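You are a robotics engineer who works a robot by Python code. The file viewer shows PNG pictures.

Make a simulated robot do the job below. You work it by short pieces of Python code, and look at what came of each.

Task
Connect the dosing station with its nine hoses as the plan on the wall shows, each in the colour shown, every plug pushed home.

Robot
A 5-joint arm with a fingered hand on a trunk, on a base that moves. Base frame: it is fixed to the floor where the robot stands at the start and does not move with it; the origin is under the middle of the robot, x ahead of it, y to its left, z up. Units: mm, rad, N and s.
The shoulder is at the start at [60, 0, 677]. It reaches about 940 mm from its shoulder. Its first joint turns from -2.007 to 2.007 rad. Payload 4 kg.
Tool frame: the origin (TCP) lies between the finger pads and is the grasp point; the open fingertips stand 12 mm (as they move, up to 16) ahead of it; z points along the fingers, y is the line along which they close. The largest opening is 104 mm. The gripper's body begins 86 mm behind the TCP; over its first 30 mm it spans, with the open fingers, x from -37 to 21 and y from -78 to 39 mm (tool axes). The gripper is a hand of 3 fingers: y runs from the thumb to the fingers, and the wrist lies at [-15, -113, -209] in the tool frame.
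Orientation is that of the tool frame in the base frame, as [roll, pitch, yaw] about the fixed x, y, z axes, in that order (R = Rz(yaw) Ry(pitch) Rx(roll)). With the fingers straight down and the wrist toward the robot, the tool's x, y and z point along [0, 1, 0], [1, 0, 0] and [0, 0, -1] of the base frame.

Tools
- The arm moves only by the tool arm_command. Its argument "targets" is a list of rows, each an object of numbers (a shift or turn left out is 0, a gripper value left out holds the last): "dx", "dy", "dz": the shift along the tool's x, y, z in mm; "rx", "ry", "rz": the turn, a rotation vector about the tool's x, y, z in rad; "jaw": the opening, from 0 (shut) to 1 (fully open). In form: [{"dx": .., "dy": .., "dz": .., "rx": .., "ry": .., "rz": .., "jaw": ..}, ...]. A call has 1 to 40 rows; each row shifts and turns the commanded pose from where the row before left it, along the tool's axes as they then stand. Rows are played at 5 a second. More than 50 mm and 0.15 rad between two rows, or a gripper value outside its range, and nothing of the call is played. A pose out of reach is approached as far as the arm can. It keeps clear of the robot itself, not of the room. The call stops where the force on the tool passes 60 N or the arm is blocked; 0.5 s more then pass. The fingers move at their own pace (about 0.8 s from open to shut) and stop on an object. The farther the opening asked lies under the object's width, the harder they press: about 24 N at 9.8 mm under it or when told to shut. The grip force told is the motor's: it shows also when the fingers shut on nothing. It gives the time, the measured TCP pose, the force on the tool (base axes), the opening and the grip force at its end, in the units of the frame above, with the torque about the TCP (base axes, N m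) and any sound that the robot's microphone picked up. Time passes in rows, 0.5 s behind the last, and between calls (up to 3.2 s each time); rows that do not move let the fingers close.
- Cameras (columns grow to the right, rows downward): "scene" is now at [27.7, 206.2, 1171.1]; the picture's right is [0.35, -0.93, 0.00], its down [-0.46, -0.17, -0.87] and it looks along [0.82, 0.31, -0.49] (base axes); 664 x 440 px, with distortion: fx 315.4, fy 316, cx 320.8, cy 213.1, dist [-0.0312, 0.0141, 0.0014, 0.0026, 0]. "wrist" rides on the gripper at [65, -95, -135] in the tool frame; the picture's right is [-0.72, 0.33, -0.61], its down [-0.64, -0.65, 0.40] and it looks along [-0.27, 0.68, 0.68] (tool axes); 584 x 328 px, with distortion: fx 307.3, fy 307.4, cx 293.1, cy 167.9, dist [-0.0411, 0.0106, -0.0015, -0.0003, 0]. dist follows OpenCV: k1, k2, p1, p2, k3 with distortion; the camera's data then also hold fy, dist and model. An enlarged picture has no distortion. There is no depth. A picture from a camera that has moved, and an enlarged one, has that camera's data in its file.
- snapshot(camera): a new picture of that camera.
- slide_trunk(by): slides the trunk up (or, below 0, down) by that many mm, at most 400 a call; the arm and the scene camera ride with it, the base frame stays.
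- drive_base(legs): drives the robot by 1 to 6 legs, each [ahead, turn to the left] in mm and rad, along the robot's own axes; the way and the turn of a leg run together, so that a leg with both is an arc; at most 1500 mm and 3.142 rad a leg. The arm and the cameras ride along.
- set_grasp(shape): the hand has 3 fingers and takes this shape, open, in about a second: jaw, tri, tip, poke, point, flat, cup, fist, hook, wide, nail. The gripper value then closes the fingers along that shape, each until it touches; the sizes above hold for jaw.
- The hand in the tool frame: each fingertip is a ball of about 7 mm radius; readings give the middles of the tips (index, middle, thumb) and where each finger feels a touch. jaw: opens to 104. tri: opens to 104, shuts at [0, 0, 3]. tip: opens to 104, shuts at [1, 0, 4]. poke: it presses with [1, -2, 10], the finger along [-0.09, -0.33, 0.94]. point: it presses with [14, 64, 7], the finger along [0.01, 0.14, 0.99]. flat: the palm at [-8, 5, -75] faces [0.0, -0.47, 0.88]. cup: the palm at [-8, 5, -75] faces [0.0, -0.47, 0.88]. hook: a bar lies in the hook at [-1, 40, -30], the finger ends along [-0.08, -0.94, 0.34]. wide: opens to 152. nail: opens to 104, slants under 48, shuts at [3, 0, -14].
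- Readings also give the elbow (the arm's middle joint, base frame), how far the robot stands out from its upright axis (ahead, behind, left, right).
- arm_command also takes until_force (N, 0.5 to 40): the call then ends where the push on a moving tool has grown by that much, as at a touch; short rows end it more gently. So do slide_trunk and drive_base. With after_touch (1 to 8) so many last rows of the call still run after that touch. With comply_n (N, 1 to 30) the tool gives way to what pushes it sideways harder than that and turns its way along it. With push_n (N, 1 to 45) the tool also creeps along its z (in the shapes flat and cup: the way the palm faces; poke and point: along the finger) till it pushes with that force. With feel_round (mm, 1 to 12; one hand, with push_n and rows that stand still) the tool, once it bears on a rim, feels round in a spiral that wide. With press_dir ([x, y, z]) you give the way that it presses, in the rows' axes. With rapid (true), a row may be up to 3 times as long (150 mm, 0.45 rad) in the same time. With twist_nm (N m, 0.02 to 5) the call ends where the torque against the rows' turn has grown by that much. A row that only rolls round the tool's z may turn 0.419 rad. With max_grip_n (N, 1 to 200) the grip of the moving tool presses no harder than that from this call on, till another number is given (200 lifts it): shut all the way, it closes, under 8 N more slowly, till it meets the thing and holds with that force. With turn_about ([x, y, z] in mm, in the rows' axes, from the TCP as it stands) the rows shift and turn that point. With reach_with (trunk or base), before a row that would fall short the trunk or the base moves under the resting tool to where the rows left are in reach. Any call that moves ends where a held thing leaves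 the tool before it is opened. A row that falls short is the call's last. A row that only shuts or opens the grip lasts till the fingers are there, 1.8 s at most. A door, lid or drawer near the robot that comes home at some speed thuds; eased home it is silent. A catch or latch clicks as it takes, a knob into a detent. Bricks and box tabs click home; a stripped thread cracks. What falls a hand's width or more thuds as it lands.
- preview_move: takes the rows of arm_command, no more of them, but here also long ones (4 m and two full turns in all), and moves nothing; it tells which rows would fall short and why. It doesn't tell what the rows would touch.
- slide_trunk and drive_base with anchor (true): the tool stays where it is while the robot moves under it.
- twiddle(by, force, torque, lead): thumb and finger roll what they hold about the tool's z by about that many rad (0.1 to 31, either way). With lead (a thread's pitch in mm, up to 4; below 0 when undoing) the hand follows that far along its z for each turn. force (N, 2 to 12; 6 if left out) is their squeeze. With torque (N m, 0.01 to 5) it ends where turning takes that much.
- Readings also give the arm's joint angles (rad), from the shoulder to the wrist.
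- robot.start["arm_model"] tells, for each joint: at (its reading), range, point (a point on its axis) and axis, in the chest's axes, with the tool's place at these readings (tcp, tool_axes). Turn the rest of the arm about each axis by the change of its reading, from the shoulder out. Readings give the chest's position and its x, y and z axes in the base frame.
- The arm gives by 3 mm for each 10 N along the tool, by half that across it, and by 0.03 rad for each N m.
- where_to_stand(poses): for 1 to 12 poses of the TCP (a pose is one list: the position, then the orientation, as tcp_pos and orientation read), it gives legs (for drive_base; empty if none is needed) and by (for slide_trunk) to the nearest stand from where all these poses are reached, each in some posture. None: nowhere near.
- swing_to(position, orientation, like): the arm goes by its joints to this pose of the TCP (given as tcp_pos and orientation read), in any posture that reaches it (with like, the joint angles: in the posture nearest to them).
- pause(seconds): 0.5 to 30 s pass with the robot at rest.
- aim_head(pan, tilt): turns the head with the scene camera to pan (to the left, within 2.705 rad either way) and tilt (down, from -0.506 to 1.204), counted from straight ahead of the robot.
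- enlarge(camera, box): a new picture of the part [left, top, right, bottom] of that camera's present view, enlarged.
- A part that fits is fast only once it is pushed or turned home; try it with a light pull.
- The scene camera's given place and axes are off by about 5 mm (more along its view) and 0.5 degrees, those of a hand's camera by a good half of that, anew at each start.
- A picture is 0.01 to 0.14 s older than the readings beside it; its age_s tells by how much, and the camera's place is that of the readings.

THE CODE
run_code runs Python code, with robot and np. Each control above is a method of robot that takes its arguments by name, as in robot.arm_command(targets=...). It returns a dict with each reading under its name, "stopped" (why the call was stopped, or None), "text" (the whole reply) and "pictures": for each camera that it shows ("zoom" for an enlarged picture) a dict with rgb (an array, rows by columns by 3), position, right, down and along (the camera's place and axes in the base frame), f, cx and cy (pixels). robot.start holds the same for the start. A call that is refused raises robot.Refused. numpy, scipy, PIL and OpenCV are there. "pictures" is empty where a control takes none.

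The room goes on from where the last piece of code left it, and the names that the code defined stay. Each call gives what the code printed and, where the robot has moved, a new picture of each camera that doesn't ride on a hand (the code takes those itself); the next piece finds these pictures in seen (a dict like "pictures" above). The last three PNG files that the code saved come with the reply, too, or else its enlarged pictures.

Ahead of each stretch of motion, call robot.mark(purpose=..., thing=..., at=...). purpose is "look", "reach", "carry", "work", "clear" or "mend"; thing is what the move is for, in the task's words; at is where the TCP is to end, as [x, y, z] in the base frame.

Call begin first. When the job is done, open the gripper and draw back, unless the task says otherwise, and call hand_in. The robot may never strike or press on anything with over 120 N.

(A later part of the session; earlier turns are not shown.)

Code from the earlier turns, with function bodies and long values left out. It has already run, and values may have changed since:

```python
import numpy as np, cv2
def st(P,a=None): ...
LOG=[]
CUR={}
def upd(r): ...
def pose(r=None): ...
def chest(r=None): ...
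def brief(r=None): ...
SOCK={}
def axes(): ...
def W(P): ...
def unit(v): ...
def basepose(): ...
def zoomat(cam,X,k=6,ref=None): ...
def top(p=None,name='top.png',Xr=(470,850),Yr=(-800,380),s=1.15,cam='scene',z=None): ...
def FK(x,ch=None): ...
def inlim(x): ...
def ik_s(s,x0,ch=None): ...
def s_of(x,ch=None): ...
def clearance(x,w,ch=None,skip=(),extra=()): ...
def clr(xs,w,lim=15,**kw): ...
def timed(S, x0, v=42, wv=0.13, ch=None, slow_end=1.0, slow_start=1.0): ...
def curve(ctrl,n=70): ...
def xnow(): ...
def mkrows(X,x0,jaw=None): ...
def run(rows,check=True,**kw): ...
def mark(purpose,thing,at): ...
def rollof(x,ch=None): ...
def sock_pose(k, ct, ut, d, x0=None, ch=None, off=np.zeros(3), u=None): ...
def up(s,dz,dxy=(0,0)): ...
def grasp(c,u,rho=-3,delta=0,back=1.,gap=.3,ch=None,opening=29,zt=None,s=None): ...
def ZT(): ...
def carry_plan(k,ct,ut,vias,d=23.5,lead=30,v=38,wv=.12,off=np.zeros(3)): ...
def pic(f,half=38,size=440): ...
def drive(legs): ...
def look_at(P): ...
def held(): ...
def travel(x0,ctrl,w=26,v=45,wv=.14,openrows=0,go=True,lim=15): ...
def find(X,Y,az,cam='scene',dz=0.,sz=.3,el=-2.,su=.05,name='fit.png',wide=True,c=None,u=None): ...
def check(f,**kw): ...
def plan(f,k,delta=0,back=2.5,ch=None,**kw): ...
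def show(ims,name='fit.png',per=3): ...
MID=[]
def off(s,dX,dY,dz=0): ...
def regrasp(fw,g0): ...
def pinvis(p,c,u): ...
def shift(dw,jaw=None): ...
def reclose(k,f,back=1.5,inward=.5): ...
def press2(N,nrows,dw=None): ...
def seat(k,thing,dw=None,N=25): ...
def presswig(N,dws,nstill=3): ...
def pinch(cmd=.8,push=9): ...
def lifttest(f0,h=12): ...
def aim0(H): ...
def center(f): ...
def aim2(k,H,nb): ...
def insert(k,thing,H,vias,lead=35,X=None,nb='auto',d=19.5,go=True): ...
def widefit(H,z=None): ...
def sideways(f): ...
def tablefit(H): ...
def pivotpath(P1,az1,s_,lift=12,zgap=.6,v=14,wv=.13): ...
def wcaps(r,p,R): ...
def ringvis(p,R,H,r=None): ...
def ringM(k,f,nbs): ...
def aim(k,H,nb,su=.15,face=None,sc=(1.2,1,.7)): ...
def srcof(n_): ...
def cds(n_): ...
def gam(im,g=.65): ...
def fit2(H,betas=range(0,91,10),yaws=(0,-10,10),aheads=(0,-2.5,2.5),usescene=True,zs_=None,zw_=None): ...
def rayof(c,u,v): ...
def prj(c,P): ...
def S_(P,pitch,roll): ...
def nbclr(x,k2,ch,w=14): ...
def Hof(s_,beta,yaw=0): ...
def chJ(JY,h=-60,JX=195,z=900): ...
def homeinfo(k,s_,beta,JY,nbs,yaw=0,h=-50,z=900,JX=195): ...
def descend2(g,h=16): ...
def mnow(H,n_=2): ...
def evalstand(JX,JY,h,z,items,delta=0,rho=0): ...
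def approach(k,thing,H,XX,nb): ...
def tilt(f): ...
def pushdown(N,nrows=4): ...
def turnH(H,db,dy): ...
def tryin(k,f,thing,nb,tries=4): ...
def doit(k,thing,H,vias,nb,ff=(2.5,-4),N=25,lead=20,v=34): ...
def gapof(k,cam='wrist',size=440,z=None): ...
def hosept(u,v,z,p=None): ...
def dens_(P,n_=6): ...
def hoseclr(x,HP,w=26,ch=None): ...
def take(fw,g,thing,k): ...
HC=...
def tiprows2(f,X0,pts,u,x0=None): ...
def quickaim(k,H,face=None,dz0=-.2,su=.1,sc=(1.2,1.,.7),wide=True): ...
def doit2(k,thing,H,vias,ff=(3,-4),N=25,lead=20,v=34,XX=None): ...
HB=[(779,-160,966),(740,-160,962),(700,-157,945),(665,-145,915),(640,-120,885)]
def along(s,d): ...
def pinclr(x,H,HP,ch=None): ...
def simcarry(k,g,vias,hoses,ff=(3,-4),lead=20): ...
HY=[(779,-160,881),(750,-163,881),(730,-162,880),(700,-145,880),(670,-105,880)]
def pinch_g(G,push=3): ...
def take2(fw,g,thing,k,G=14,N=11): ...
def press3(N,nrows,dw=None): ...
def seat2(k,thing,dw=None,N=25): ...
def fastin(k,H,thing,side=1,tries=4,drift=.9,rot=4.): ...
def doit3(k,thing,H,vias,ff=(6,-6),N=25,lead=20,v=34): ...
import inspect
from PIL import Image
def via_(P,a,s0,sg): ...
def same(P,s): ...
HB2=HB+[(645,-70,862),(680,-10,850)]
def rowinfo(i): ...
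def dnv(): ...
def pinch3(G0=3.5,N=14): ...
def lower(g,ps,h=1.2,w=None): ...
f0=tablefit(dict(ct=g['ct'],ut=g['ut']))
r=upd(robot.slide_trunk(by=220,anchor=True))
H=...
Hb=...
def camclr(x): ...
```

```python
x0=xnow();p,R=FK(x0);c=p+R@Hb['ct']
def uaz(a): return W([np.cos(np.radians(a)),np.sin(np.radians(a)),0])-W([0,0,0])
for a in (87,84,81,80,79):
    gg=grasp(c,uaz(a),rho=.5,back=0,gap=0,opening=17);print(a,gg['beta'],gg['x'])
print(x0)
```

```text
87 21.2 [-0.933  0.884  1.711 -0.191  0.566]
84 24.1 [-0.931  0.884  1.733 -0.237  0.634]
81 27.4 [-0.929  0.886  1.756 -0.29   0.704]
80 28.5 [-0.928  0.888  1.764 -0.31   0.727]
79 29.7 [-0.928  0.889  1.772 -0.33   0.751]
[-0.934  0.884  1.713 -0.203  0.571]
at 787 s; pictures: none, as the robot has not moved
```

```python
gg=grasp(c,uaz(80.5),rho=.5,back=0,gap=0,opening=17);s1=s_of(gg['x']);s0=s_of(x0);s1[:3]=s0[:3]
X=[ik_s(s0+(s1-s0)*a,x0) for a in (.33,.67,1)]
mark('carry','orange hose, left plug',s1[:3])
r=run(mkrows(X,x0)+[{}],False,push_n=11,press_dir=dnv());print(rowinfo(len(LOG)-1))
f0=tablefit(turnH(Hb,6,2))
H1,m=lifttest(f0);print(rowinfo(len(LOG)-1));show([pic(f0),H1['im']])
```

```text
t 788.5 stop None tcp [450.7, 391.7, 833.3] st [596.6 -23.9 833.3] ori [3.135, -0.487, 2.166] F [1.1, -3.2, 10.7] M [-0.02, -0.03, 0.05] w 7.6 gf 24.7 q [-0.932  0.89   1.752 -0.291  0.716] chest [154.6, -223.5, 1118.4]
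  > touch: [[0.9, 7.8, 4.8], -, [-1.9, -8.8, 4.1]]
298 t788 z833.3 th28 rho0.3 Fz10.7 G25 w7.6 tiph 9.5 8.7 y 10.0 -13.7 touchh ['8.2', '7.5']
plug [594.8 -24.7 829.7] az 91.1 el -3.0 [70] 1.0 shift [-1.  -1.9  0. ]
   ct [-1.6 -0.4  3.4] beta 30.1 yaw -10.6 ahead 1.7 outward 1.04
t 789.2 stop None tcp [449.3, 390.8, 844.2] st [595.  -23.6 844.2] ori [3.135, -0.487, 2.166] F [0.1, -0.4, 0.2] M [0.05, -0.01, -0.05] w 7.2 gf 24.0 q [-0.93   0.86   1.766 -0.279  0.716] chest [155.0, -222.5, 1118.3]
  > touch: [[0.0, 8.4, 4.4], -, [-0.6, -9.3, 4.0]]
in hand [-1.34 -0.96  3.51] beta 28.1 yaw -8.4 az 88.9 el -0.3 inl [63] 0.85
   pin 13.46 (q 0.27 0.24) cos fit -0.048 by pin -0.006
   m [-0.1  0.6] axis-tp 0.96 gf 24.0
299 t789 z844.2 th28 rho0.3 Fz0.2 G24 w7.2 tiph 18.9 19.6 y 10.9 -12.9 touchh ['19.1', '19.1']
at 789 s; pictures: scene, fit.png
```

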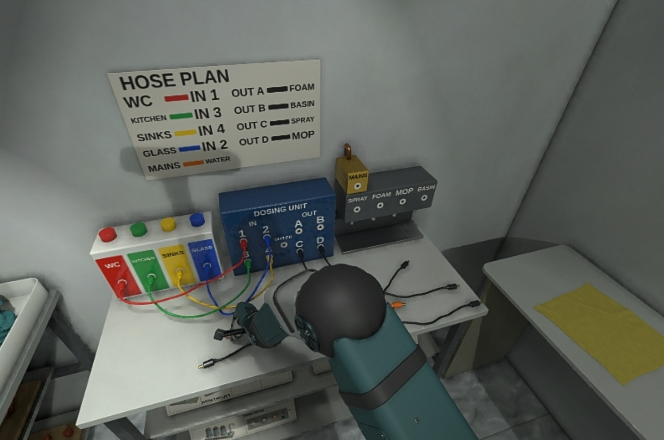

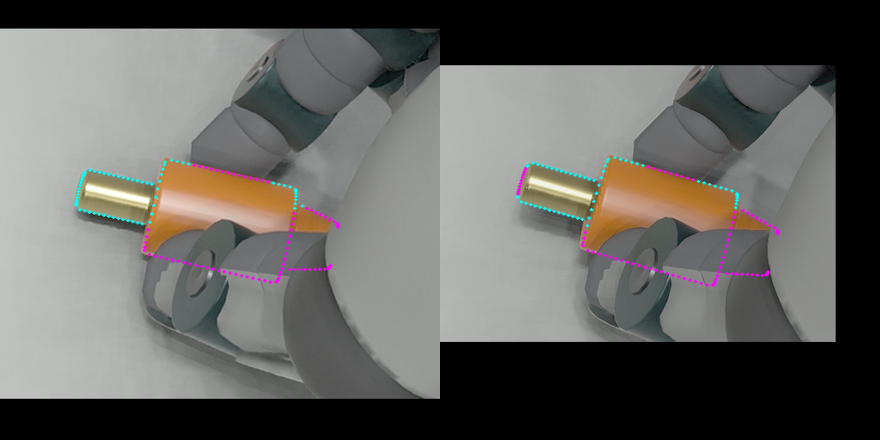

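```python
vias=[((592,-100,856),.1),((600,-188,882),.4),((662,-222,912),.85)]
Hf=turnH(H1,2,0)
x0,X=carry_plan('WATER',Hf['ct'],Hf['ut'],vias,d=17.5,lead=25,v=36,wv=.14)
cl=[min(pinclr(x,Hf,HB2),pinclr(x,Hf,HY)) for x in X];print(cl)
if min(cl)>8:
    res_=doit3('WATER','orange hose, left plug',H1,vias,ff=(2,0),lead=25,v=36)
    print(res_[1] if res_ else None)
    show([pic(f) for f in MID[-3:]])
```

```text
rows 18 lim True path {'table': (11.5, 'ttip', 0), 'unit': (17.6, 'ttip', 17)} pin gap 4.3 home {'unit': (0.1, 'ttip', 0), 'plug C': (18.6, 'prox', 0)} roll 46.0 q [-0.624  1.226  0.633  0.933  2.117]
[52.0, 46.0, 41.4, 39.4, 35.0, 31.1, 34.3, 40.3, 43.8, 45.2, 48.5, 53.0, 53.7, 51.0, 49.9, 50.4, 51.3, 51.6]
rows 18 lim True path {'table': (11.5, 'ttip', 0), 'unit': (17.6, 'ttip', 17)} pin gap 4.3 home {'unit': (0.1, 'ttip', 0), 'plug C': (18.0, 'prox', 0)} roll 46.0 q [-0.624  1.227  0.633  0.932  2.117]
t 793.2 stop None tcp [715.7, 383.2, 921.3] st [ 783.7 -211.8  921.3] ori [-2.311, -0.296, 0.264] F [0.2, -0.7, -1.0] M [0.01, -0.04, -0.03] w 6.9 gf 24.0 q [-0.627  1.131  0.817  0.846  2.119] chest [154.2, -221.5, 1118.3]
  > touch: [[0.1, 7.2, 3.9], -, [-2.0, -9.5, 3.7]]
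   aim t 793.2 [-1.6 -2.2  2.8] b 37 y -8 az 3.8 el -3.2 fit 0.95 ring [-0.6 -1.1 -0.6] 63 err [-3.9  3.6 -0.5]
t 794.8 stop stopped in row 2: the held thing left the tool; the commanded pose is now the measured one tcp [715.9, 382.1, 921.2] st [ 783.1 -212.7  921.2] ori [-2.304, -0.301, 0.253] F [0.2, 0.3, 0.0] M [0.0, -0.01, 0.0] w 0.2 gf 23.2 q [-0.627  1.121  0.84   0.826  2.128] chest [154.1, -221.3, 1118.3]
  > stopped in row 2: the held thing left the tool; the commanded pose is now the measured one
LOST
False
at 795 s; pictures: scene, fit.png
```

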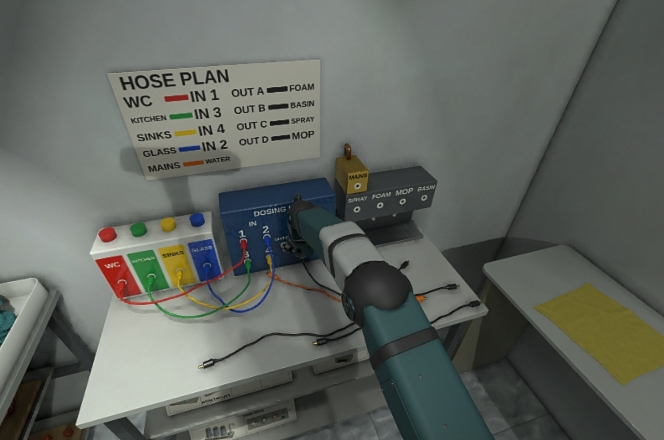

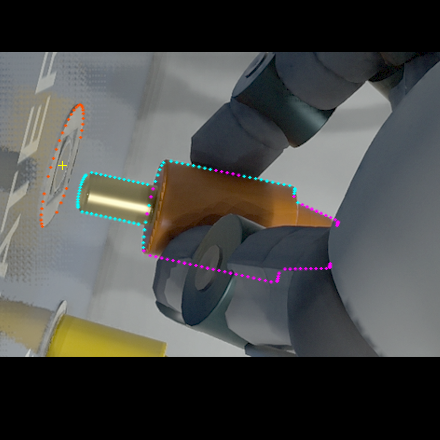

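```python
t_=top(Xr=(470,830),Yr=(-780,120),s=1.5)
zz=robot.snapshot(camera='wrist')['pictures']['wrist']
Image.fromarray(gam(zz['rgb']) if False else zz['rgb']).resize((1168,656),Image.LANCZOS).save('/tmp/w.png')
z=zoomat('scene',W([680,-260,850]),3)
Image.fromarray(z['rgb']).resize((1328,880),Image.LANCZOS).save('/tmp/z.png')
```

```text
at 795 s; pictures: top.png, w.png, z.png
```

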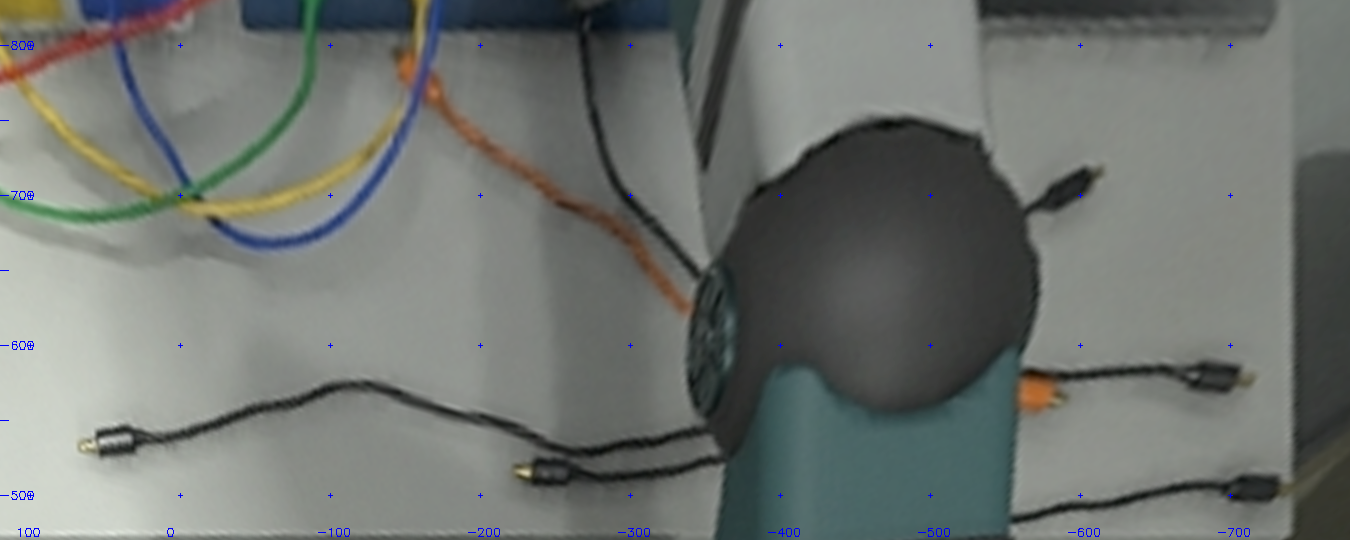

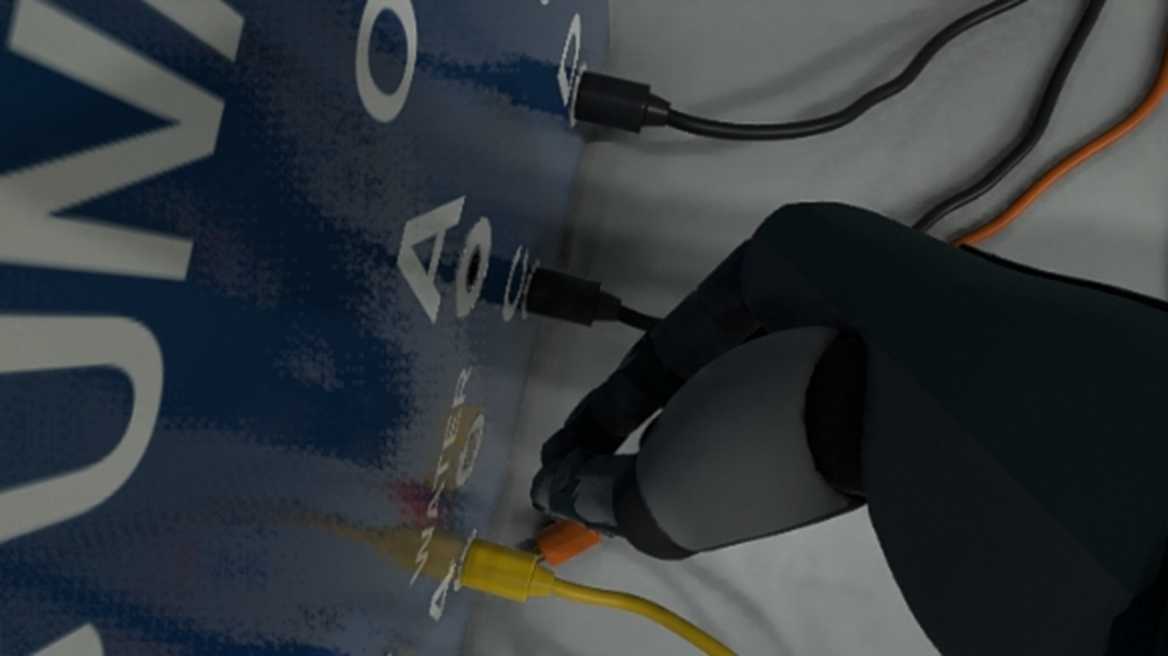

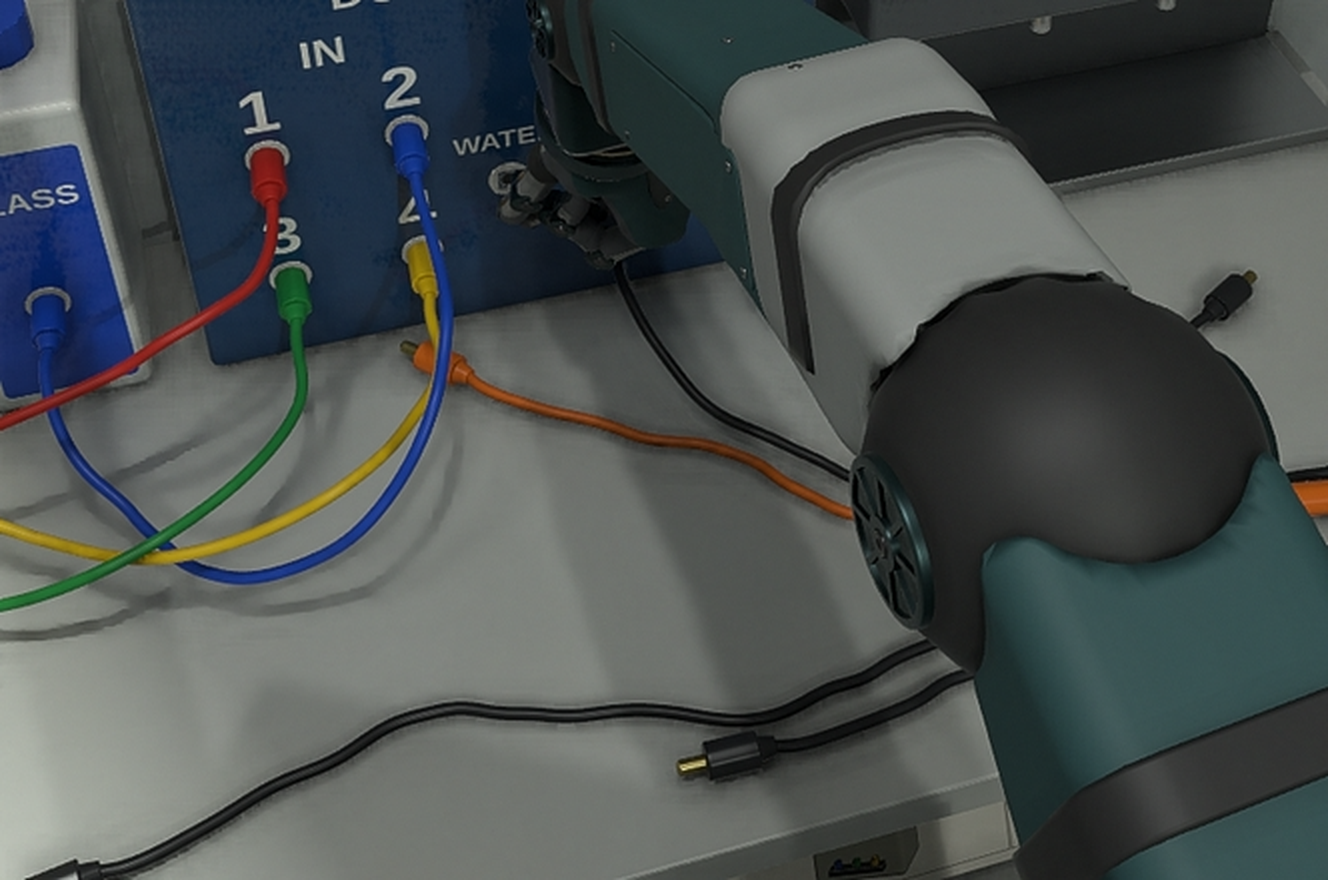

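```python
print(cds('chJ') or srcof('chJ'));print(cds('Hof') or srcof('Hof'));print(cds('homeinfo') or srcof('homeinfo'))
def Hth(th,s=1,yaw=0):
    b=np.radians(th);y=np.radians(yaw)
    return dict(ct=np.array([0.,-.7,3.2]),ut=np.array([s*np.cos(b)*np.cos(y),np.sin(y),np.sin(b)*np.cos(y)]))
for JY in (-60,-150,-260,-380):
  for zc in (1120,):
    ch=chJ(160,JY,-20,zc)
    for th in (5,10,15,20,25):
        H_=Hth(th);xs,e=sock_pose('WATER',H_['ct'],H_['ut'],0,ch=ch,x0=np.array([-.3,1.,.8,.9,2.]))
        print(JY,zc,th,xs,inlim(xs) and e<.1,rollof(xs,ch).round(),{k:v for k,v in clr(xs,14,20,ch=ch).items()}, clearance(xs,14,ch=ch,skip=('ttip','tip','tdist','dist'))['unit'])
```

```text
chJ: np .radians h C1 =>h; chest_at JX 60 np .cos h C1 * - JY 60 np .sin h C1 * - h build_list3 z C2 return_value 


Hof: np .radians beta, yaw build_list2 C1 unpack_seque =>b, y; np .array s_ np .cos b C1 * np .cos y C1 * np .sin y C1 np .sin b C1 np .cos y C1 * build_list3 C1 =>ut; dict np .array build_list0 (0.4, 0, 3.4) list_extend C1 2 ut * + ut ('ct', 'ut') C2 return_value 


homeinfo: make_cell make_cell chJ JY, h JX, z C4 =>ch; Hof s_, beta yaw C3 =>H; sock_pose k, H 'ct' [] H 'ut' [] 0 ch ('ch',) C5 unpack_seque =>x; =>e; clearance x 14 ch ('ch',) C3 =>c; min <code object <genexpr> at 0x7f5c911f0810, file "code221", line 5> make_functio c .items C0 get_iter C0 C1 =>dm; k format_simpl ' s' s_ format_simpl ' b' beta format_simpl ' JY' JY format_simpl ': roll ' rollof x ch C2 '.0f' format_with_ ' ok ' bool inlim x C1 copy pop_jump_if_ e 0.1 < C1 format_simpl ' min ' dm format_simpl ' ' build_string14 ' ' .join ch x build_tuple2 <code object <genexpr> at 0x7f5c91270690, file "code221", line 6> make_functio set_function nbs get_iter C0 C1 + return_value 


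-60 1120 5 [-0.572  1.459  0.215  0.898  1.148] False 20.0 {} (np.float64(72.77086997474953), np.str_('mid'))
-60 1120 10 [-0.572  1.464  0.215  0.868  1.188] False 20.0 {} (np.float64(68.08388749694075), np.str_('mid'))
-60 1120 15 [-0.573  1.47   0.215  0.836  1.228] False 20.0 {} (np.float64(63.29696683900579), np.str_('mid'))
-60 1120 20 [-0.574  1.477  0.215  0.802  1.269] False 20.0 {} (np.float64(58.43456681890734), np.str_('mid'))
-60 1120 25 [-0.574  1.484  0.215  0.766  1.311] False 20.0 {} (np.float64(53.52171924275899), np.str_('mid'))
-150 1120 5 [-2.143 -4.824 12.781 -5.385  1.148] False 20.0 {} (np.float64(72.77029120799375), np.str_('mid'))
-150 1120 10 [-2.143 -4.819 12.781 -5.415  1.188] False 20.0 {} (np.float64(68.08332443727659), np.str_('mid'))
-150 1120 15 [-2.144 -4.813 12.781 -5.447  1.228] False 20.0 {} (np.float64(63.297289200666455), np.str_('mid'))
-150 1120 20 [-2.144 -4.806 12.781 -5.481  1.269] False 20.0 {} (np.float64(58.43468710736522), np.str_('mid'))
-150 1120 25 [-2.145 -4.799 12.781 -5.517  1.311] False 20.0 {} (np.float64(53.52129678542224), np.str_('mid'))
-260 1120 5 [ 5.362 -7.962 19.064 -7.391 -1.994] False 20.0 {} (np.float64(72.77015545079678), np.str_('mid'))
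-260 1120 10 [ 5.362 -7.967 19.064 -7.361 -1.954] False 20.0 {} (np.float64(68.0831848618584), np.str_('mid'))
-260 1120 15 [ 11.588   4.159  12.781 -11.48   -3.921] False -59.0 {'table': (-53.0, 'fore', 0)} (np.float64(73.72201332901511), np.str_('mid'))
-260 1120 20 [ 5.361 -7.98  19.064 -7.295 -1.873] False 20.0 {} (np.float64(58.434937394815734), np.str_('mid'))
-260 1120 25 [ 5.36  -7.987 19.064 -7.26  -1.83 ] False 20.0 {} (np.float64(53.521558697253454), np.str_('mid'))
-380 1120 5 [0.126 1.459 0.215 0.898 1.148] False 20.0 {} (np.float64(72.76984831687105), np.str_('mid'))
-380 1120 10 [0.126 1.464 0.215 0.868 1.188] False 20.0 {} (np.float64(68.08316397226815), np.str_('mid'))
-380 1120 15 [0.125 1.47  0.215 0.836 1.228] False 20.0 {} (np.float64(63.29708670740092), np.str_('mid'))
-380 1120 20 [0.125 1.477 0.215 0.802 1.269] False 20.0 {} (np.float64(58.435494778722614), np.str_('mid'))
-380 1120 25 [0.124 1.484 0.215 0.766 1.311] False 20.0 {} (np.float64(53.521563724211774), np.str_('mid'))
at 795 s; pictures: none, as the robot has not moved
```

```python
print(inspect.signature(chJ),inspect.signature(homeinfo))
for JY in (-60,-150,-260,-380):
  for zc in (1120,):
    ch=chJ(JY,-20,160,zc)
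    for th in (5,10,15,20,25):
        H_=Hth(th);xs,e=sock_pose('WATER',H_['ct'],H_['ut'],0,ch=ch,x0=np.array([-.3,1.,.8,.9,2.]))
        c_=clearance(xs,14,ch=ch,skip=('ttip','tip','tdist','dist'))
        print(JY,zc,th,xs,inlim(xs) and e<.1,rollof(xs,ch).round(),{k:(round(float(v[0]),1),str(v[1])) for k,v in c_.items() if v[0]<20})
```

```text
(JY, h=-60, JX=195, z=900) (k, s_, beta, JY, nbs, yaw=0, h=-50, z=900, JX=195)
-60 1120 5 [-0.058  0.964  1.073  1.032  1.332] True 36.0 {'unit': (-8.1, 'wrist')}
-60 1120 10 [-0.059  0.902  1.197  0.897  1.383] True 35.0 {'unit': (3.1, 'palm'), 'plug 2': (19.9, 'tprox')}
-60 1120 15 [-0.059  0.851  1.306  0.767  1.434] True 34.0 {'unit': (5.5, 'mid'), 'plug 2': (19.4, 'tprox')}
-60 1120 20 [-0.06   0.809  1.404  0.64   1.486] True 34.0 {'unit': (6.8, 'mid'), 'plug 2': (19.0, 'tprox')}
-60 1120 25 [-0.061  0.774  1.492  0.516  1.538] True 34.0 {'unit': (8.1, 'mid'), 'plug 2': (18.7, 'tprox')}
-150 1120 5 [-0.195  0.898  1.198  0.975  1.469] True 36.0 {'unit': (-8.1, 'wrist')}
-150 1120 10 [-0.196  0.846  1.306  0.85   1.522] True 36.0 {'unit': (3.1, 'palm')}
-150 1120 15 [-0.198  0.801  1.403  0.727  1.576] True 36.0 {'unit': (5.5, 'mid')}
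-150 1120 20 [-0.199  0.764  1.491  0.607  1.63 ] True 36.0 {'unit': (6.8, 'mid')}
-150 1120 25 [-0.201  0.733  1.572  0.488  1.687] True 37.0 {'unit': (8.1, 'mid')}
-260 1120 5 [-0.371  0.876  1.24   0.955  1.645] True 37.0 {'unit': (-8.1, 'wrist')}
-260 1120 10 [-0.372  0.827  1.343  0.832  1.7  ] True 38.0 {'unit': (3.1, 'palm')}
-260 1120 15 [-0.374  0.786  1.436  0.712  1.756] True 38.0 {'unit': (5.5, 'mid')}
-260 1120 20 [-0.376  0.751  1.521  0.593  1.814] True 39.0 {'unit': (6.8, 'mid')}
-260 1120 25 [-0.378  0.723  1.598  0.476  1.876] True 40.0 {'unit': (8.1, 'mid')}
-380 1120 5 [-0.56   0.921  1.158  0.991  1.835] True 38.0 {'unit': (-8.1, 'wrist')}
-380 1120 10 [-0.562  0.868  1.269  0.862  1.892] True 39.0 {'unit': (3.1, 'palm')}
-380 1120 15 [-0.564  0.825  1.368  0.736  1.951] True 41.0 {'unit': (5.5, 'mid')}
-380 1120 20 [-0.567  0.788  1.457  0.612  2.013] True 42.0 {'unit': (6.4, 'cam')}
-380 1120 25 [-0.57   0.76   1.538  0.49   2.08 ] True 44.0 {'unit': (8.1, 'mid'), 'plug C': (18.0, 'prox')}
at 795 s; pictures: none, as the robot has not moved
```

```python
print(cds('drive') or srcof('drive'));print(cds('basepose') or srcof('basepose'));print(basepose(),CUR['stands out'])
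x0=xnow();s0=s_of(x0)
s1=np.r_[W([655,-215,925]),s0[3]-.05,1.35]
X=travel(x0,[s0,off(s0,-60,-2,2),s1],w=23,go=False)
print([hoseclr(x,HB,23)[0] for x in X])
```

```text
drive: upd robot .drive_base legs get_iter a t swap build_list0 swap get_iter for_iter unpack_seque =>a, t; abs a C1 1 bool(>) pop_jump_if_ abs t C1 0.01 bool(>) pop_jump_if_ jump_backwar float a C1 float t C1 build_list2 list_append jump_backwar end_for swap =>t; =>a; ('legs',) C1 C1 =>r; brief C0 basepose C0 =>b; print 'base' b None 2 binary_slice .round C0 np .degrees b 2 [] C1 .round 1 C1 'J1' b None 2 binary_slice 60 np .array np .cos b 2 [] C1 np .sin b 2 [] C1 build_list2 C1 * + .round C0 C5 r return_value swap swap =>t; =>a; reraise 


basepose: chest C0 unpack_seque =>c, Rc; st c C1 =>s; np .array s 0 [] s 1 [] np .arctan2 Rc (1, 0) [] Rc (0, 0) [] C2 ang - build_list3 C1 return_value 


[ -39.563 -266.749   -0.543] [701.0, 286.0, 492.0, 326.0]
rows 10 lim True {}
[(26.1, 'tprox'), (26.0, 'tprox'), (26.9, 'tprox'), (29.3, 'tdist'), (32.0, 'ttip'), (35.8, 'ttip'), (40.0, 'ttip'), (43.3, 'ttip'), (45.5, 'ttip'), (46.3, 'ttip')]
at 795 s; pictures: none, as the robot has not moved
```

```python
mark('mend','orange hose, left plug',s1[:3])
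travel(x0,[s0,off(s0,-60,-2,2),s1],w=23)
b=basepose();d=np.array([160,-185])-b[:2];h=np.arctan2(d[1],d[0]);L=np.linalg.norm(d)-60
print(np.degrees(h),L)
r=upd(robot.drive_base(legs=[[0.0,float(h-b[2])],[float(L),0.0]],anchor=True));brief();b=basepose();print(b,b[:2]+60*np.array([np.cos(b[2]),np.sin(b[2])]),r['stopped'])
upd(robot.aim_head(**look_at(W([690,-220,880]))))
t_=top(Xr=(470,830),Yr=(-780,120),s=1.5)
```

```text
rows 10 lim True {}
t 797.4 stop None tcp [622.3, 293.0, 924.7] st [ 653.9 -213.4  924.7] ori [-2.591, -0.397, 1.069] F [-0.6, 0.3, -0.3] M [0.01, 0.01, 0.03] w 22.7 gf 0.0 q [-0.616  0.738  1.552  0.443  1.351] chest [154.1, -221.5, 1118.3]
22.298089696713284 155.83979797390452
t 801.0 stop None tcp [619.3, 295.5, 925.0] st [ 653.4 -209.5  925. ] ori [-2.602, -0.393, 1.076] F [-0.4, 0.0, 0.5] M [0.0, 0.0, -0.01] w 22.7 gf 0.0 q [-0.255  0.719  1.588  0.428  1.323] chest [154.1, -221.6, 1118.3]
[ -39.768 -266.968   -0.204] [  18.982 -279.15 ] None
at 802 s; pictures: scene, top.png
```

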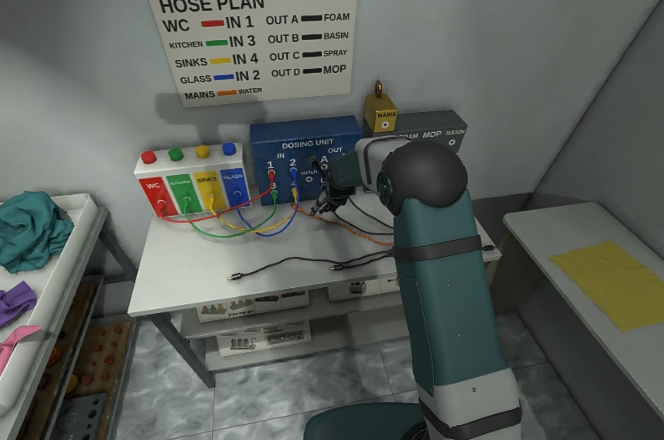

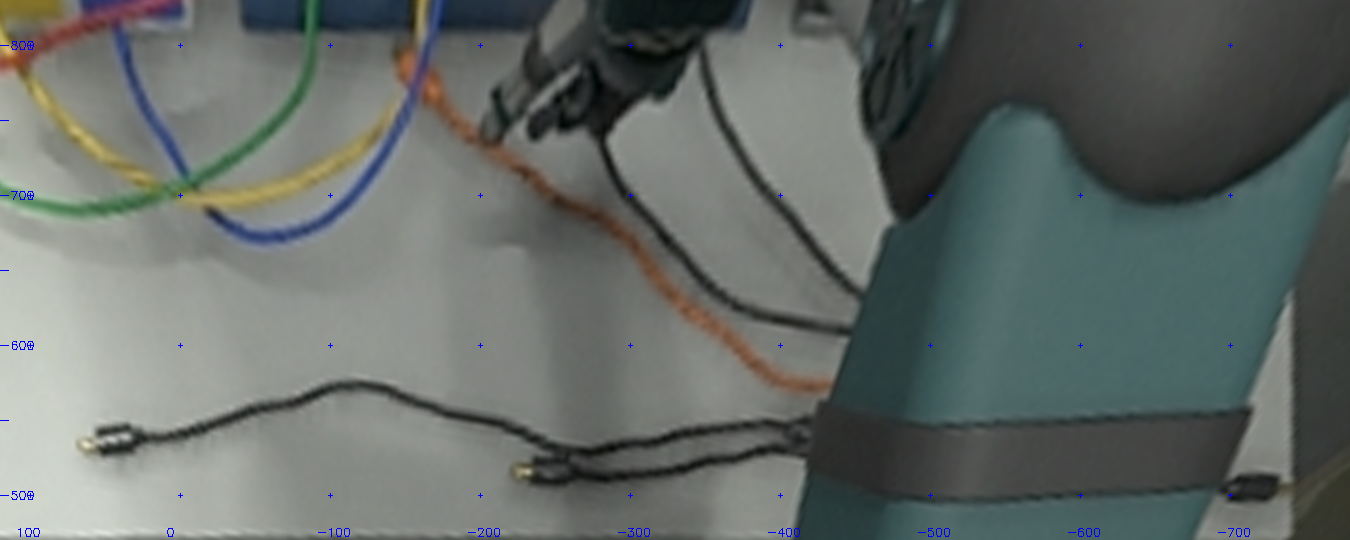

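```python
print(r['text'][-400:])
b=basepose();d=np.array([160,-185])-b[:2];h=np.arctan2(d[1],d[0]);L=np.linalg.norm(d)-60
chn=chJ(-185,np.degrees(h),160,chest()[0][2])
x0=xnow();sT=np.r_[W([660,-212,925]),s_of(x0)[3],1.1]
xT=ik_s(sT,x0,ch=chn) if 'ch' in inspect.signature(ik_s).parameters else None
print(xT,st(FK(xT)[0]))
X=[x0+(xT-x0)*a for a in np.linspace(0,1,40)]
X=timed(np.array([s_of(x) for x in X]),x0,v=48,wv=.14);print(len(X),clr(X,23,30))
```

```text
2.8]]
joint angles: [-0.255, 0.719, 0.0, 1.588, 0.0, 0.428, 1.323]
elbow: [380.7, -8.5, 1347.2]
trunk travel left (down, up): [-632.0, 358.0]
robot x, y, heading: [153.1, -225.2, 0.549]
stands out: [707.0, 286.0, 326.0, 326.0]
chest position: [154.1, -221.6, 1118.3]
chest axes: [[0.852, 0.5236, -0.0001], [-0.5236, 0.852, -0.0001], [0.0, 0.0001, 1.0]]
head pan, tilt: [0.255, 0.653]
cut short: leg 1
[0.52  0.429 2.104 0.203 1.1  ] [ 418.148 -581.473  924.981]
13 {}
at 802 s; pictures: none, as the robot has not moved
```

```python
mark('mend','orange hose, left plug',sT[:3])
run(mkrows(X,x0))
drive([[0,h-b[2]],[L,0]])
upd(robot.aim_head(**look_at(W([690,-220,880]))))
t_=top(Xr=(470,830),Yr=(-780,120),s=1.5)
zz=robot.snapshot(camera='wrist')['pictures']['wrist']
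top(p=zz,name='topw.png',Xr=(560,830),Yr=(-400,-20),s=2.5,cam='wrist');
```

```text
t 805.3 stop None tcp [702.3, -134.0, 925.5] st [ 419.3 -579.1  925.5] ori [-2.686, -0.361, 0.534] F [1.2, -0.1, 0.8] M [0.01, 0.01, -0.04] w 22.7 gf 0.1 q [0.513 0.428 2.105 0.202 1.11 ] chest [154.0, -221.7, 1118.3]
t 808.5 stop None tcp [625.6, 300.2, 925.1] st [ 661.2 -210.4  925.1] ori [-2.687, -0.362, 1.129] F [1.0, -0.7, -0.3] M [-0.03, 0.0, 0.01] w 22.7 gf 0.1 q [0.515 0.428 2.105 0.201 1.108] chest [219.9, -80.9, 1119.1]
base [ 105. -210.] 22.3 J1 [ 160. -187.]
at 810 s; pictures: scene, top.png, topw.png
```

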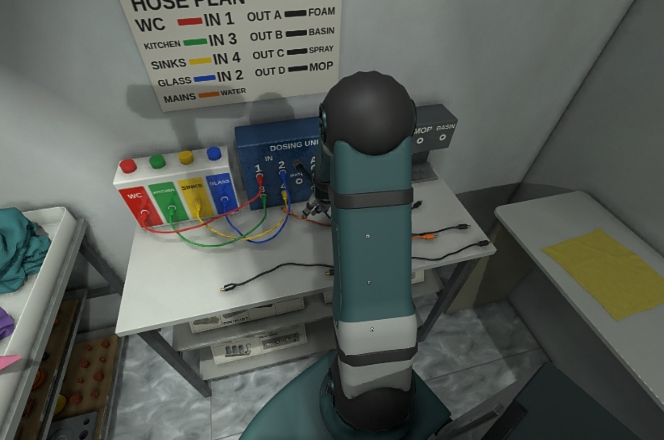

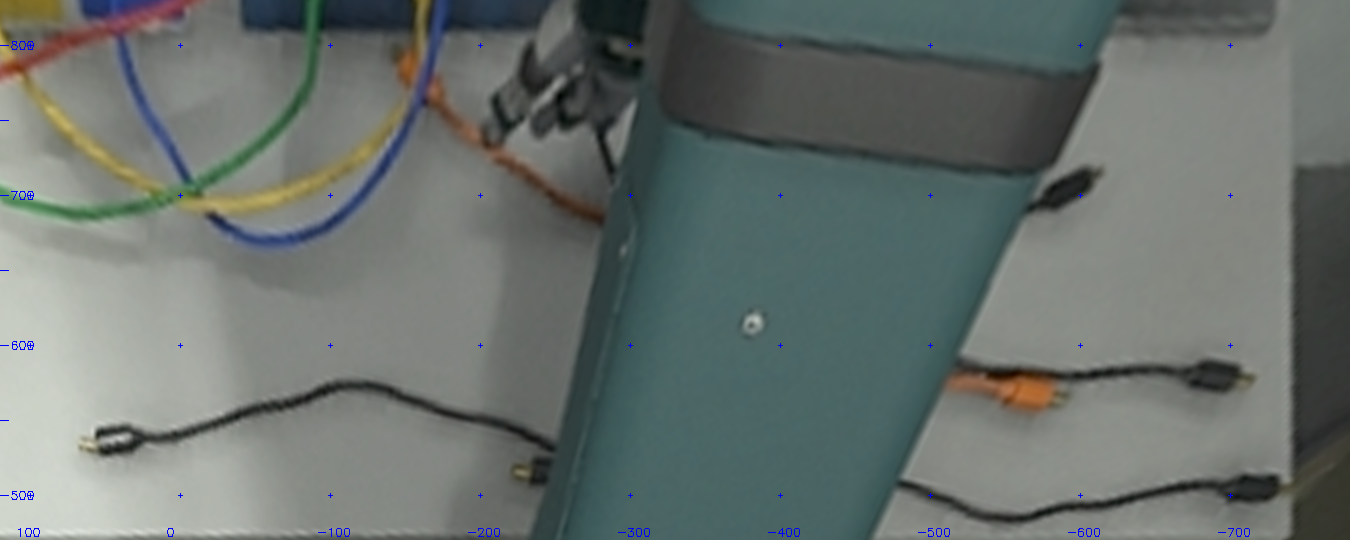

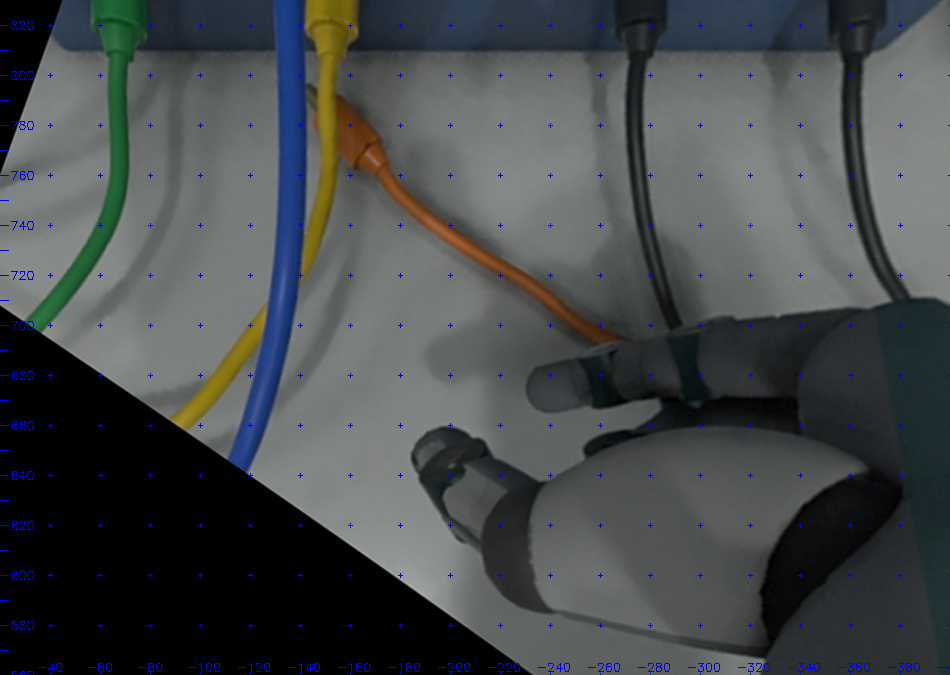

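```python
def gpose(X_,Y_,az,gap=1.5,opening=23,rho=0):
    gg=grasp(W([X_,Y_,ZT()+8.4]),uaz(az),rho=rho,back=0,gap=gap,opening=opening);return gg
wp=[(746,-187,50),(700,-158,60),(650,-128,72),(607,-108,82)]
G=[gpose(*w) for w in wp];print([(g_['beta'],g_['ok']) for g_ in G])
S=[s_of(g_['x']) for g_ in G]
x0=xnow();s0=s_of(x0)
ctrl1=[s0,via_((690,-212,890),.6,s0,S[0]),off(S[0],-6,-6,22),up(S[0],8),S[0]]
X1=travel(x0,ctrl1,w=23,go=False)
X2=timed(curve(S,60),X1[-1],v=22,wv=.14)
for HP in (HY,HB2,HC): print([hoseclr(x,HP,23)[0] for x in list(X1[-4:])+list(X2)])
print(len(X2),clr(X2,23,15),[round(float(st(FK(x)[0])[2]),1) for x in X2])
```

```text
[(np.float64(33.6), True), (np.float64(25.1), True), (np.float64(17.1), True), (np.float64(11.4), True)]
rows 9 lim True {'table': (1.3, 'ttip', 8)}
[(20.4, 'ttip'), (15.0, 'tprox'), (17.7, 'tprox'), (18.4, 'thenar'), (18.3, 'thenar'), (17.8, 'thenar'), (17.6, 'thenar'), (20.5, 'prox'), (10.7, 'prox'), (5.2, 'prox'), (3.0, 'prox'), (7.2, 'prox'), (10.8, 'prox'), (13.6, 'prox'), (15.6, 'prox'), (16.7, 'prox')]
[(29.1, 'thenar'), (31.2, 'thenar'), (33.8, 'wrist'), (32.3, 'wrist'), (32.3, 'wrist'), (28.8, 'thenar'), (20.9, 'thenar'), (11.6, 'thenar'), (7.4, 'thenar'), (1.3, 'palm'), (-9.2, 'palm'), (-8.9, 'palm'), (-9.9, 'prox'), (-9.2, 'prox'), (-9.1, 'prox'), (-9.0, 'prox')]
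[(14.0, 'prox'), (16.8, 'm1'), (13.7, 'm1'), (12.2, 'm1'), (14.9, 'm1'), (22.3, 'm1'), (34.5, 'm1'), (51.1, 'm1'), (68.2, 'palm'), (85.9, 'palm'), (104.1, 'palm'), (121.4, 'palm'), (135.1, 'palm'), (145.2, 'palm'), (151.5, 'palm'), (153.9, 'palm')]
12 {'table': (0.5, 'ttip', 10)} [834.7, 834.7, 834.7, 834.7, 834.7, 834.6, 834.6, 834.5, 834.4, 834.4, 834.4, 834.4]
at 810 s; pictures: none, as the robot has not moved
```

```python
mark('mend','orange hose, left plug',S[-1][:3])
X3=[ik_s(up(S[-1],7,),X2[-1]),ik_s(up(S[-1],14),X2[-1])]
r=run(mkrows(list(X1)+list(X2)+X3,x0,23),until_force=None) if False else run(mkrows(list(X1)+list(X2)+X3,x0,23))
zz=robot.snapshot(camera='wrist')['pictures']['wrist']
top(p=zz,name='topw.png',Xr=(520,760),Yr=(-300,20),s=2.5,cam='wrist')
t_=top(Xr=(470,830),Yr=(-780,120),s=1.5)
```

```text
t 815.0 stop None tcp [517.5, 336.2, 847.8] st [ 607.2 -110.1  847.8] ori [3.139, -0.199, 2.186] F [-0.5, -0.7, -0.1] M [0.0, 0.02, 0.01] w 22.8 gf 0.1 q [ 0.276  0.559  2.354 -0.447  0.321] chest [219.5, -81.4, 1119.1]
at 815 s; pictures: scene, topw.png, top.png
```

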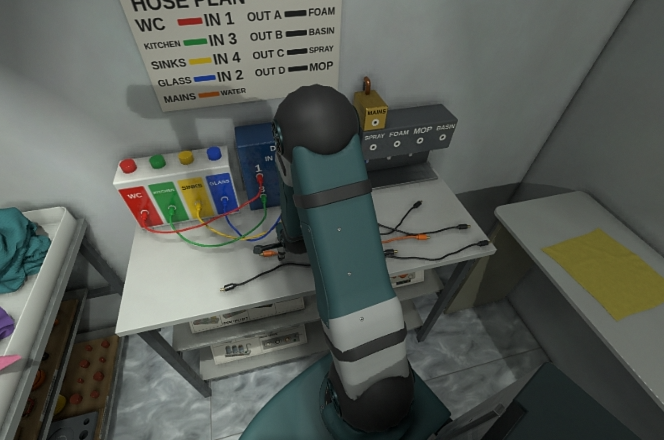

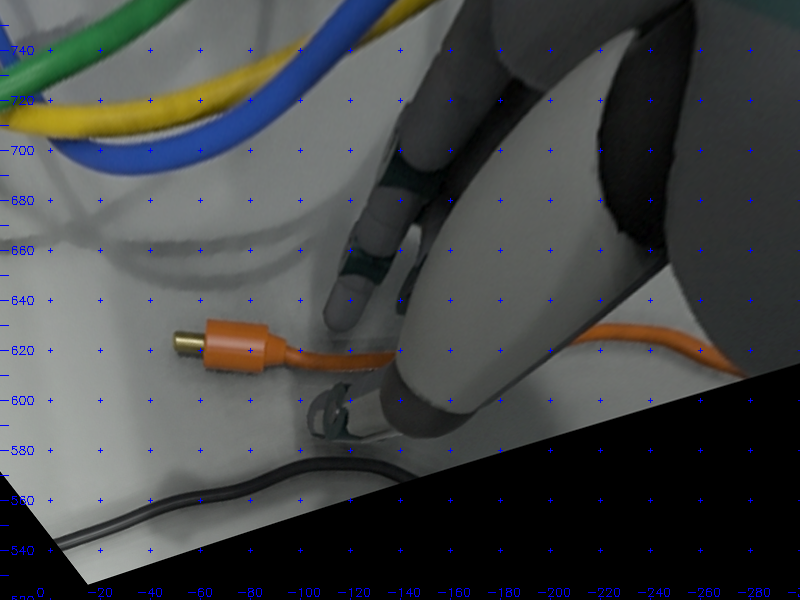

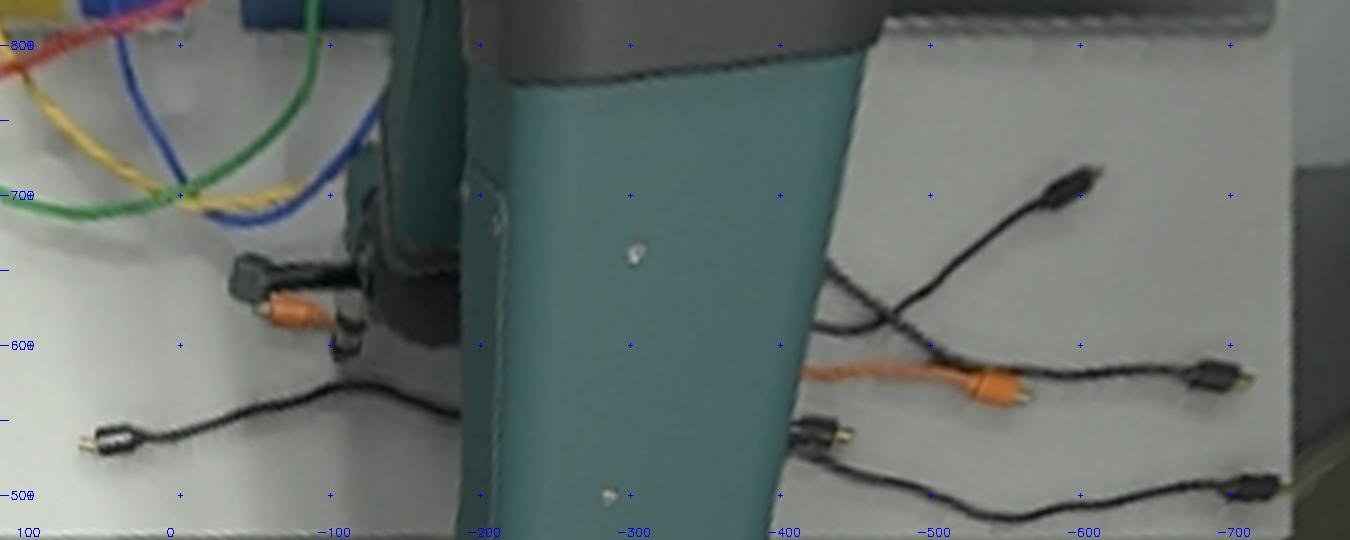

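```python
fw=find(621,-75,87,'wrist',name=None)
g=plan(fw,'WATER',0,back=0,rho=0.5)
x0=xnow();s0=s_of(x0);sg=s_of(g['x'])
mark('mend','orange hose, left plug',sg[:3])
r=travel(x0,[s0,up(sg,14,) ,up(sg,13)],w=23)
fw=check(fw,name='fit.png')
g=plan(fw,'WATER',0,back=0,rho=0.5)
```

```text
plug [621.4 -73.7 829.7] az 82.9 el -2.3 [149] 0.96 shift [ 0.4  1.3 -0. ]
grasp [ 0.209  0.638  2.286 -0.475  0.386] s 1.0 beta 16.2 True {'table': (-0.9, 'ttip', 0)} | home [0.481 0.79  1.424 0.702 1.651] True roll 37.0 {'unit': (-1.0, 'ttip', 0)}
rows 4 lim True {'table': (12.1, 'ttip', 3)}
t 816.2 stop None tcp [504.1, 372.9, 844.4] st [622.6 -74.2 844.4] ori [3.135, -0.242, 2.202] F [0.0, 0.2, 0.1] M [0.04, 0.03, -0.03] w 22.8 gf 0.0 q [ 0.208  0.599  2.292 -0.44   0.387] chest [220.0, -81.1, 1118.7]
plug [621.6 -73.9 829.7] az 82.8 el -2.8 [81] 0.95 shift [ 0.2 -0.1  0. ]
grasp [ 0.209  0.636  2.288 -0.475  0.388] s 1.0 beta 16.7 True {'table': (-0.9, 'ttip', 0)} | home [0.48  0.784 1.437 0.689 1.657] True roll 37.0 {'unit': (-1.0, 'ttip', 0)}
at 816 s; pictures: scene, fit.png
```

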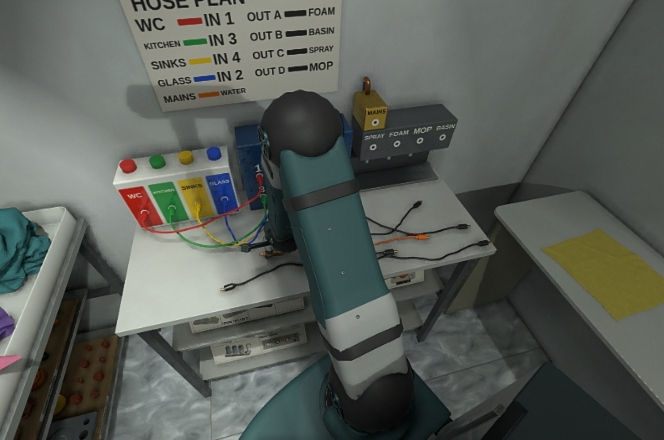

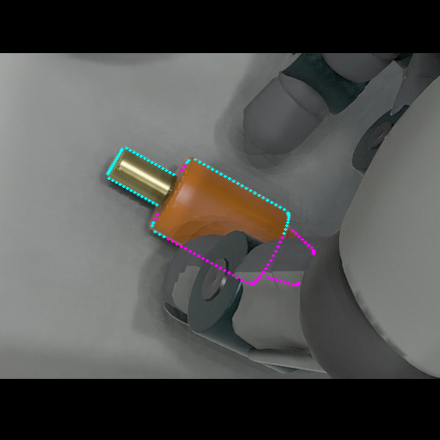

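```python
def outw(H,y0=-0.8):
    ct=np.array(H['ct']);v=unit(ct-np.array([65,-95,-135.]));ct=ct+v*(y0-ct[1])/v[1]
    ut=H['ut'];n=unit(np.cross(ut,[0,1,0]));n*=np.sign(n[2]);d=ct-np.array([.4,y0,3.4])
    return 'out %.2f ahead %.2f beta %.1f yaw %.1f'%(d@n,d@ut,np.degrees(np.arctan2(ut[2],abs(ut[0]))),np.degrees(np.arcsin(ut[1])))
import io,contextlib
def quiet(fn,*a,**k):
    with contextlib.redirect_stdout(io.StringIO()): return fn(*a,**k)
g=regrasp(fw,g)
mark('reach','orange hose, left plug',FK(g['x'])[0])
quiet(lower,g,fw['pose']);print(rowinfo(len(LOG)-1))
quiet(pinch3)
for i in (3,2,1): print(rowinfo(len(LOG)-i))
f0=tablefit(dict(ct=g['ct'],ut=g['ut']));print(outw(f0))
mark('carry','orange hose, left plug',SOCK['WATER']-30*axes()[0])
H1,m=lifttest(f0);print(rowinfo(len(LOG)-1));print(outw(H1))
upd(robot.pause(seconds=1.0));print(rowinfo(len(LOG)-1))
H2=aim0(H1);print(CUR['t'],outw(H2))
show([pic(f0),H1['im'],pic(H2)])
```

```text
310 t818 z835.7 th14 rho0.4 Fz-0.6 G0 w22.8 tiph 10.9 11.6 y 19.1 -19.4 touchh ['-', '-']
311 t819 z835.9 th14 rho0.4 Fz-0.7 G3 w11.5 tiph 10.9 12.0 y 14.1 -11.6 touchh ['9.7', '10.0']
312 t820 z832.7 th14 rho0.5 Fz9.2 G4 w12.8 tiph 7.8 8.7 y 14.1 -13.2 touchh ['6.8', '7.0']
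313 t820 z832.5 th14 rho0.6 Fz14.5 G25 w10.2 tiph 7.5 7.8 y 12.0 -12.3 touchh ['7.1', '7.8']
plug [620.6 -75.  829.7] az 84.0 el -2.8 [61] 0.91 shift [-0.3 -3.9  0. ]
   ct [-0.6  0.7  2.6] beta 17.0 yaw -1.3 ahead 1.2 outward -0.48
out -2.91 ahead -0.78 beta 17.0 yaw -1.3
t 821.4 stop None tcp [500.2, 374.0, 842.9] st [620.5 -70.7 842.9] ori [3.133, -0.247, 2.205] F [0.9, -0.1, 0.4] M [0.04, 0.03, -0.04] w 9.7 gf 23.7 q [ 0.204  0.6    2.297 -0.447  0.393] chest [218.8, -80.6, 1118.9]
  > touch: [[-0.2, 9.2, 4.4], -, [-0.1, -7.8, 3.4]]
in hand [-0.3   0.42  2.78] beta 14.9 yaw -2.1 az 84.8 el -0.8 inl [61] 0.90
   pin 15.04 (q 0.25 0.21) cos fit -0.183 by pin -0.150
   m [0.4 0.1] axis-tp -0.4 gf 23.7
314 t821 z842.9 th14 rho0.5 Fz0.4 G24 w9.7 tiph 17.8 18.3 y 12.0 -12.3 touchh ['17.4', '18.2']
out -2.32 ahead -0.54 beta 16.3 yaw -1.2
315 t822 z843.0 th14 rho0.5 Fz-0.6 G24 w9.7 tiph 17.9 18.4 y 12.0 -12.3 touchh ['18.5', '18.0']
in hand [-0.3   0.45  2.8 ] beta 14.7 yaw -2.2 az 85.0 el -0.6 inl [62] 0.91
   pin 15.04 (q 0.25 0.21) cos fit -0.187 by pin -0.150
822.4 out -2.35 ahead -0.53 beta 16.3 yaw -1.2
at 822 s; pictures: scene, fit.png
```

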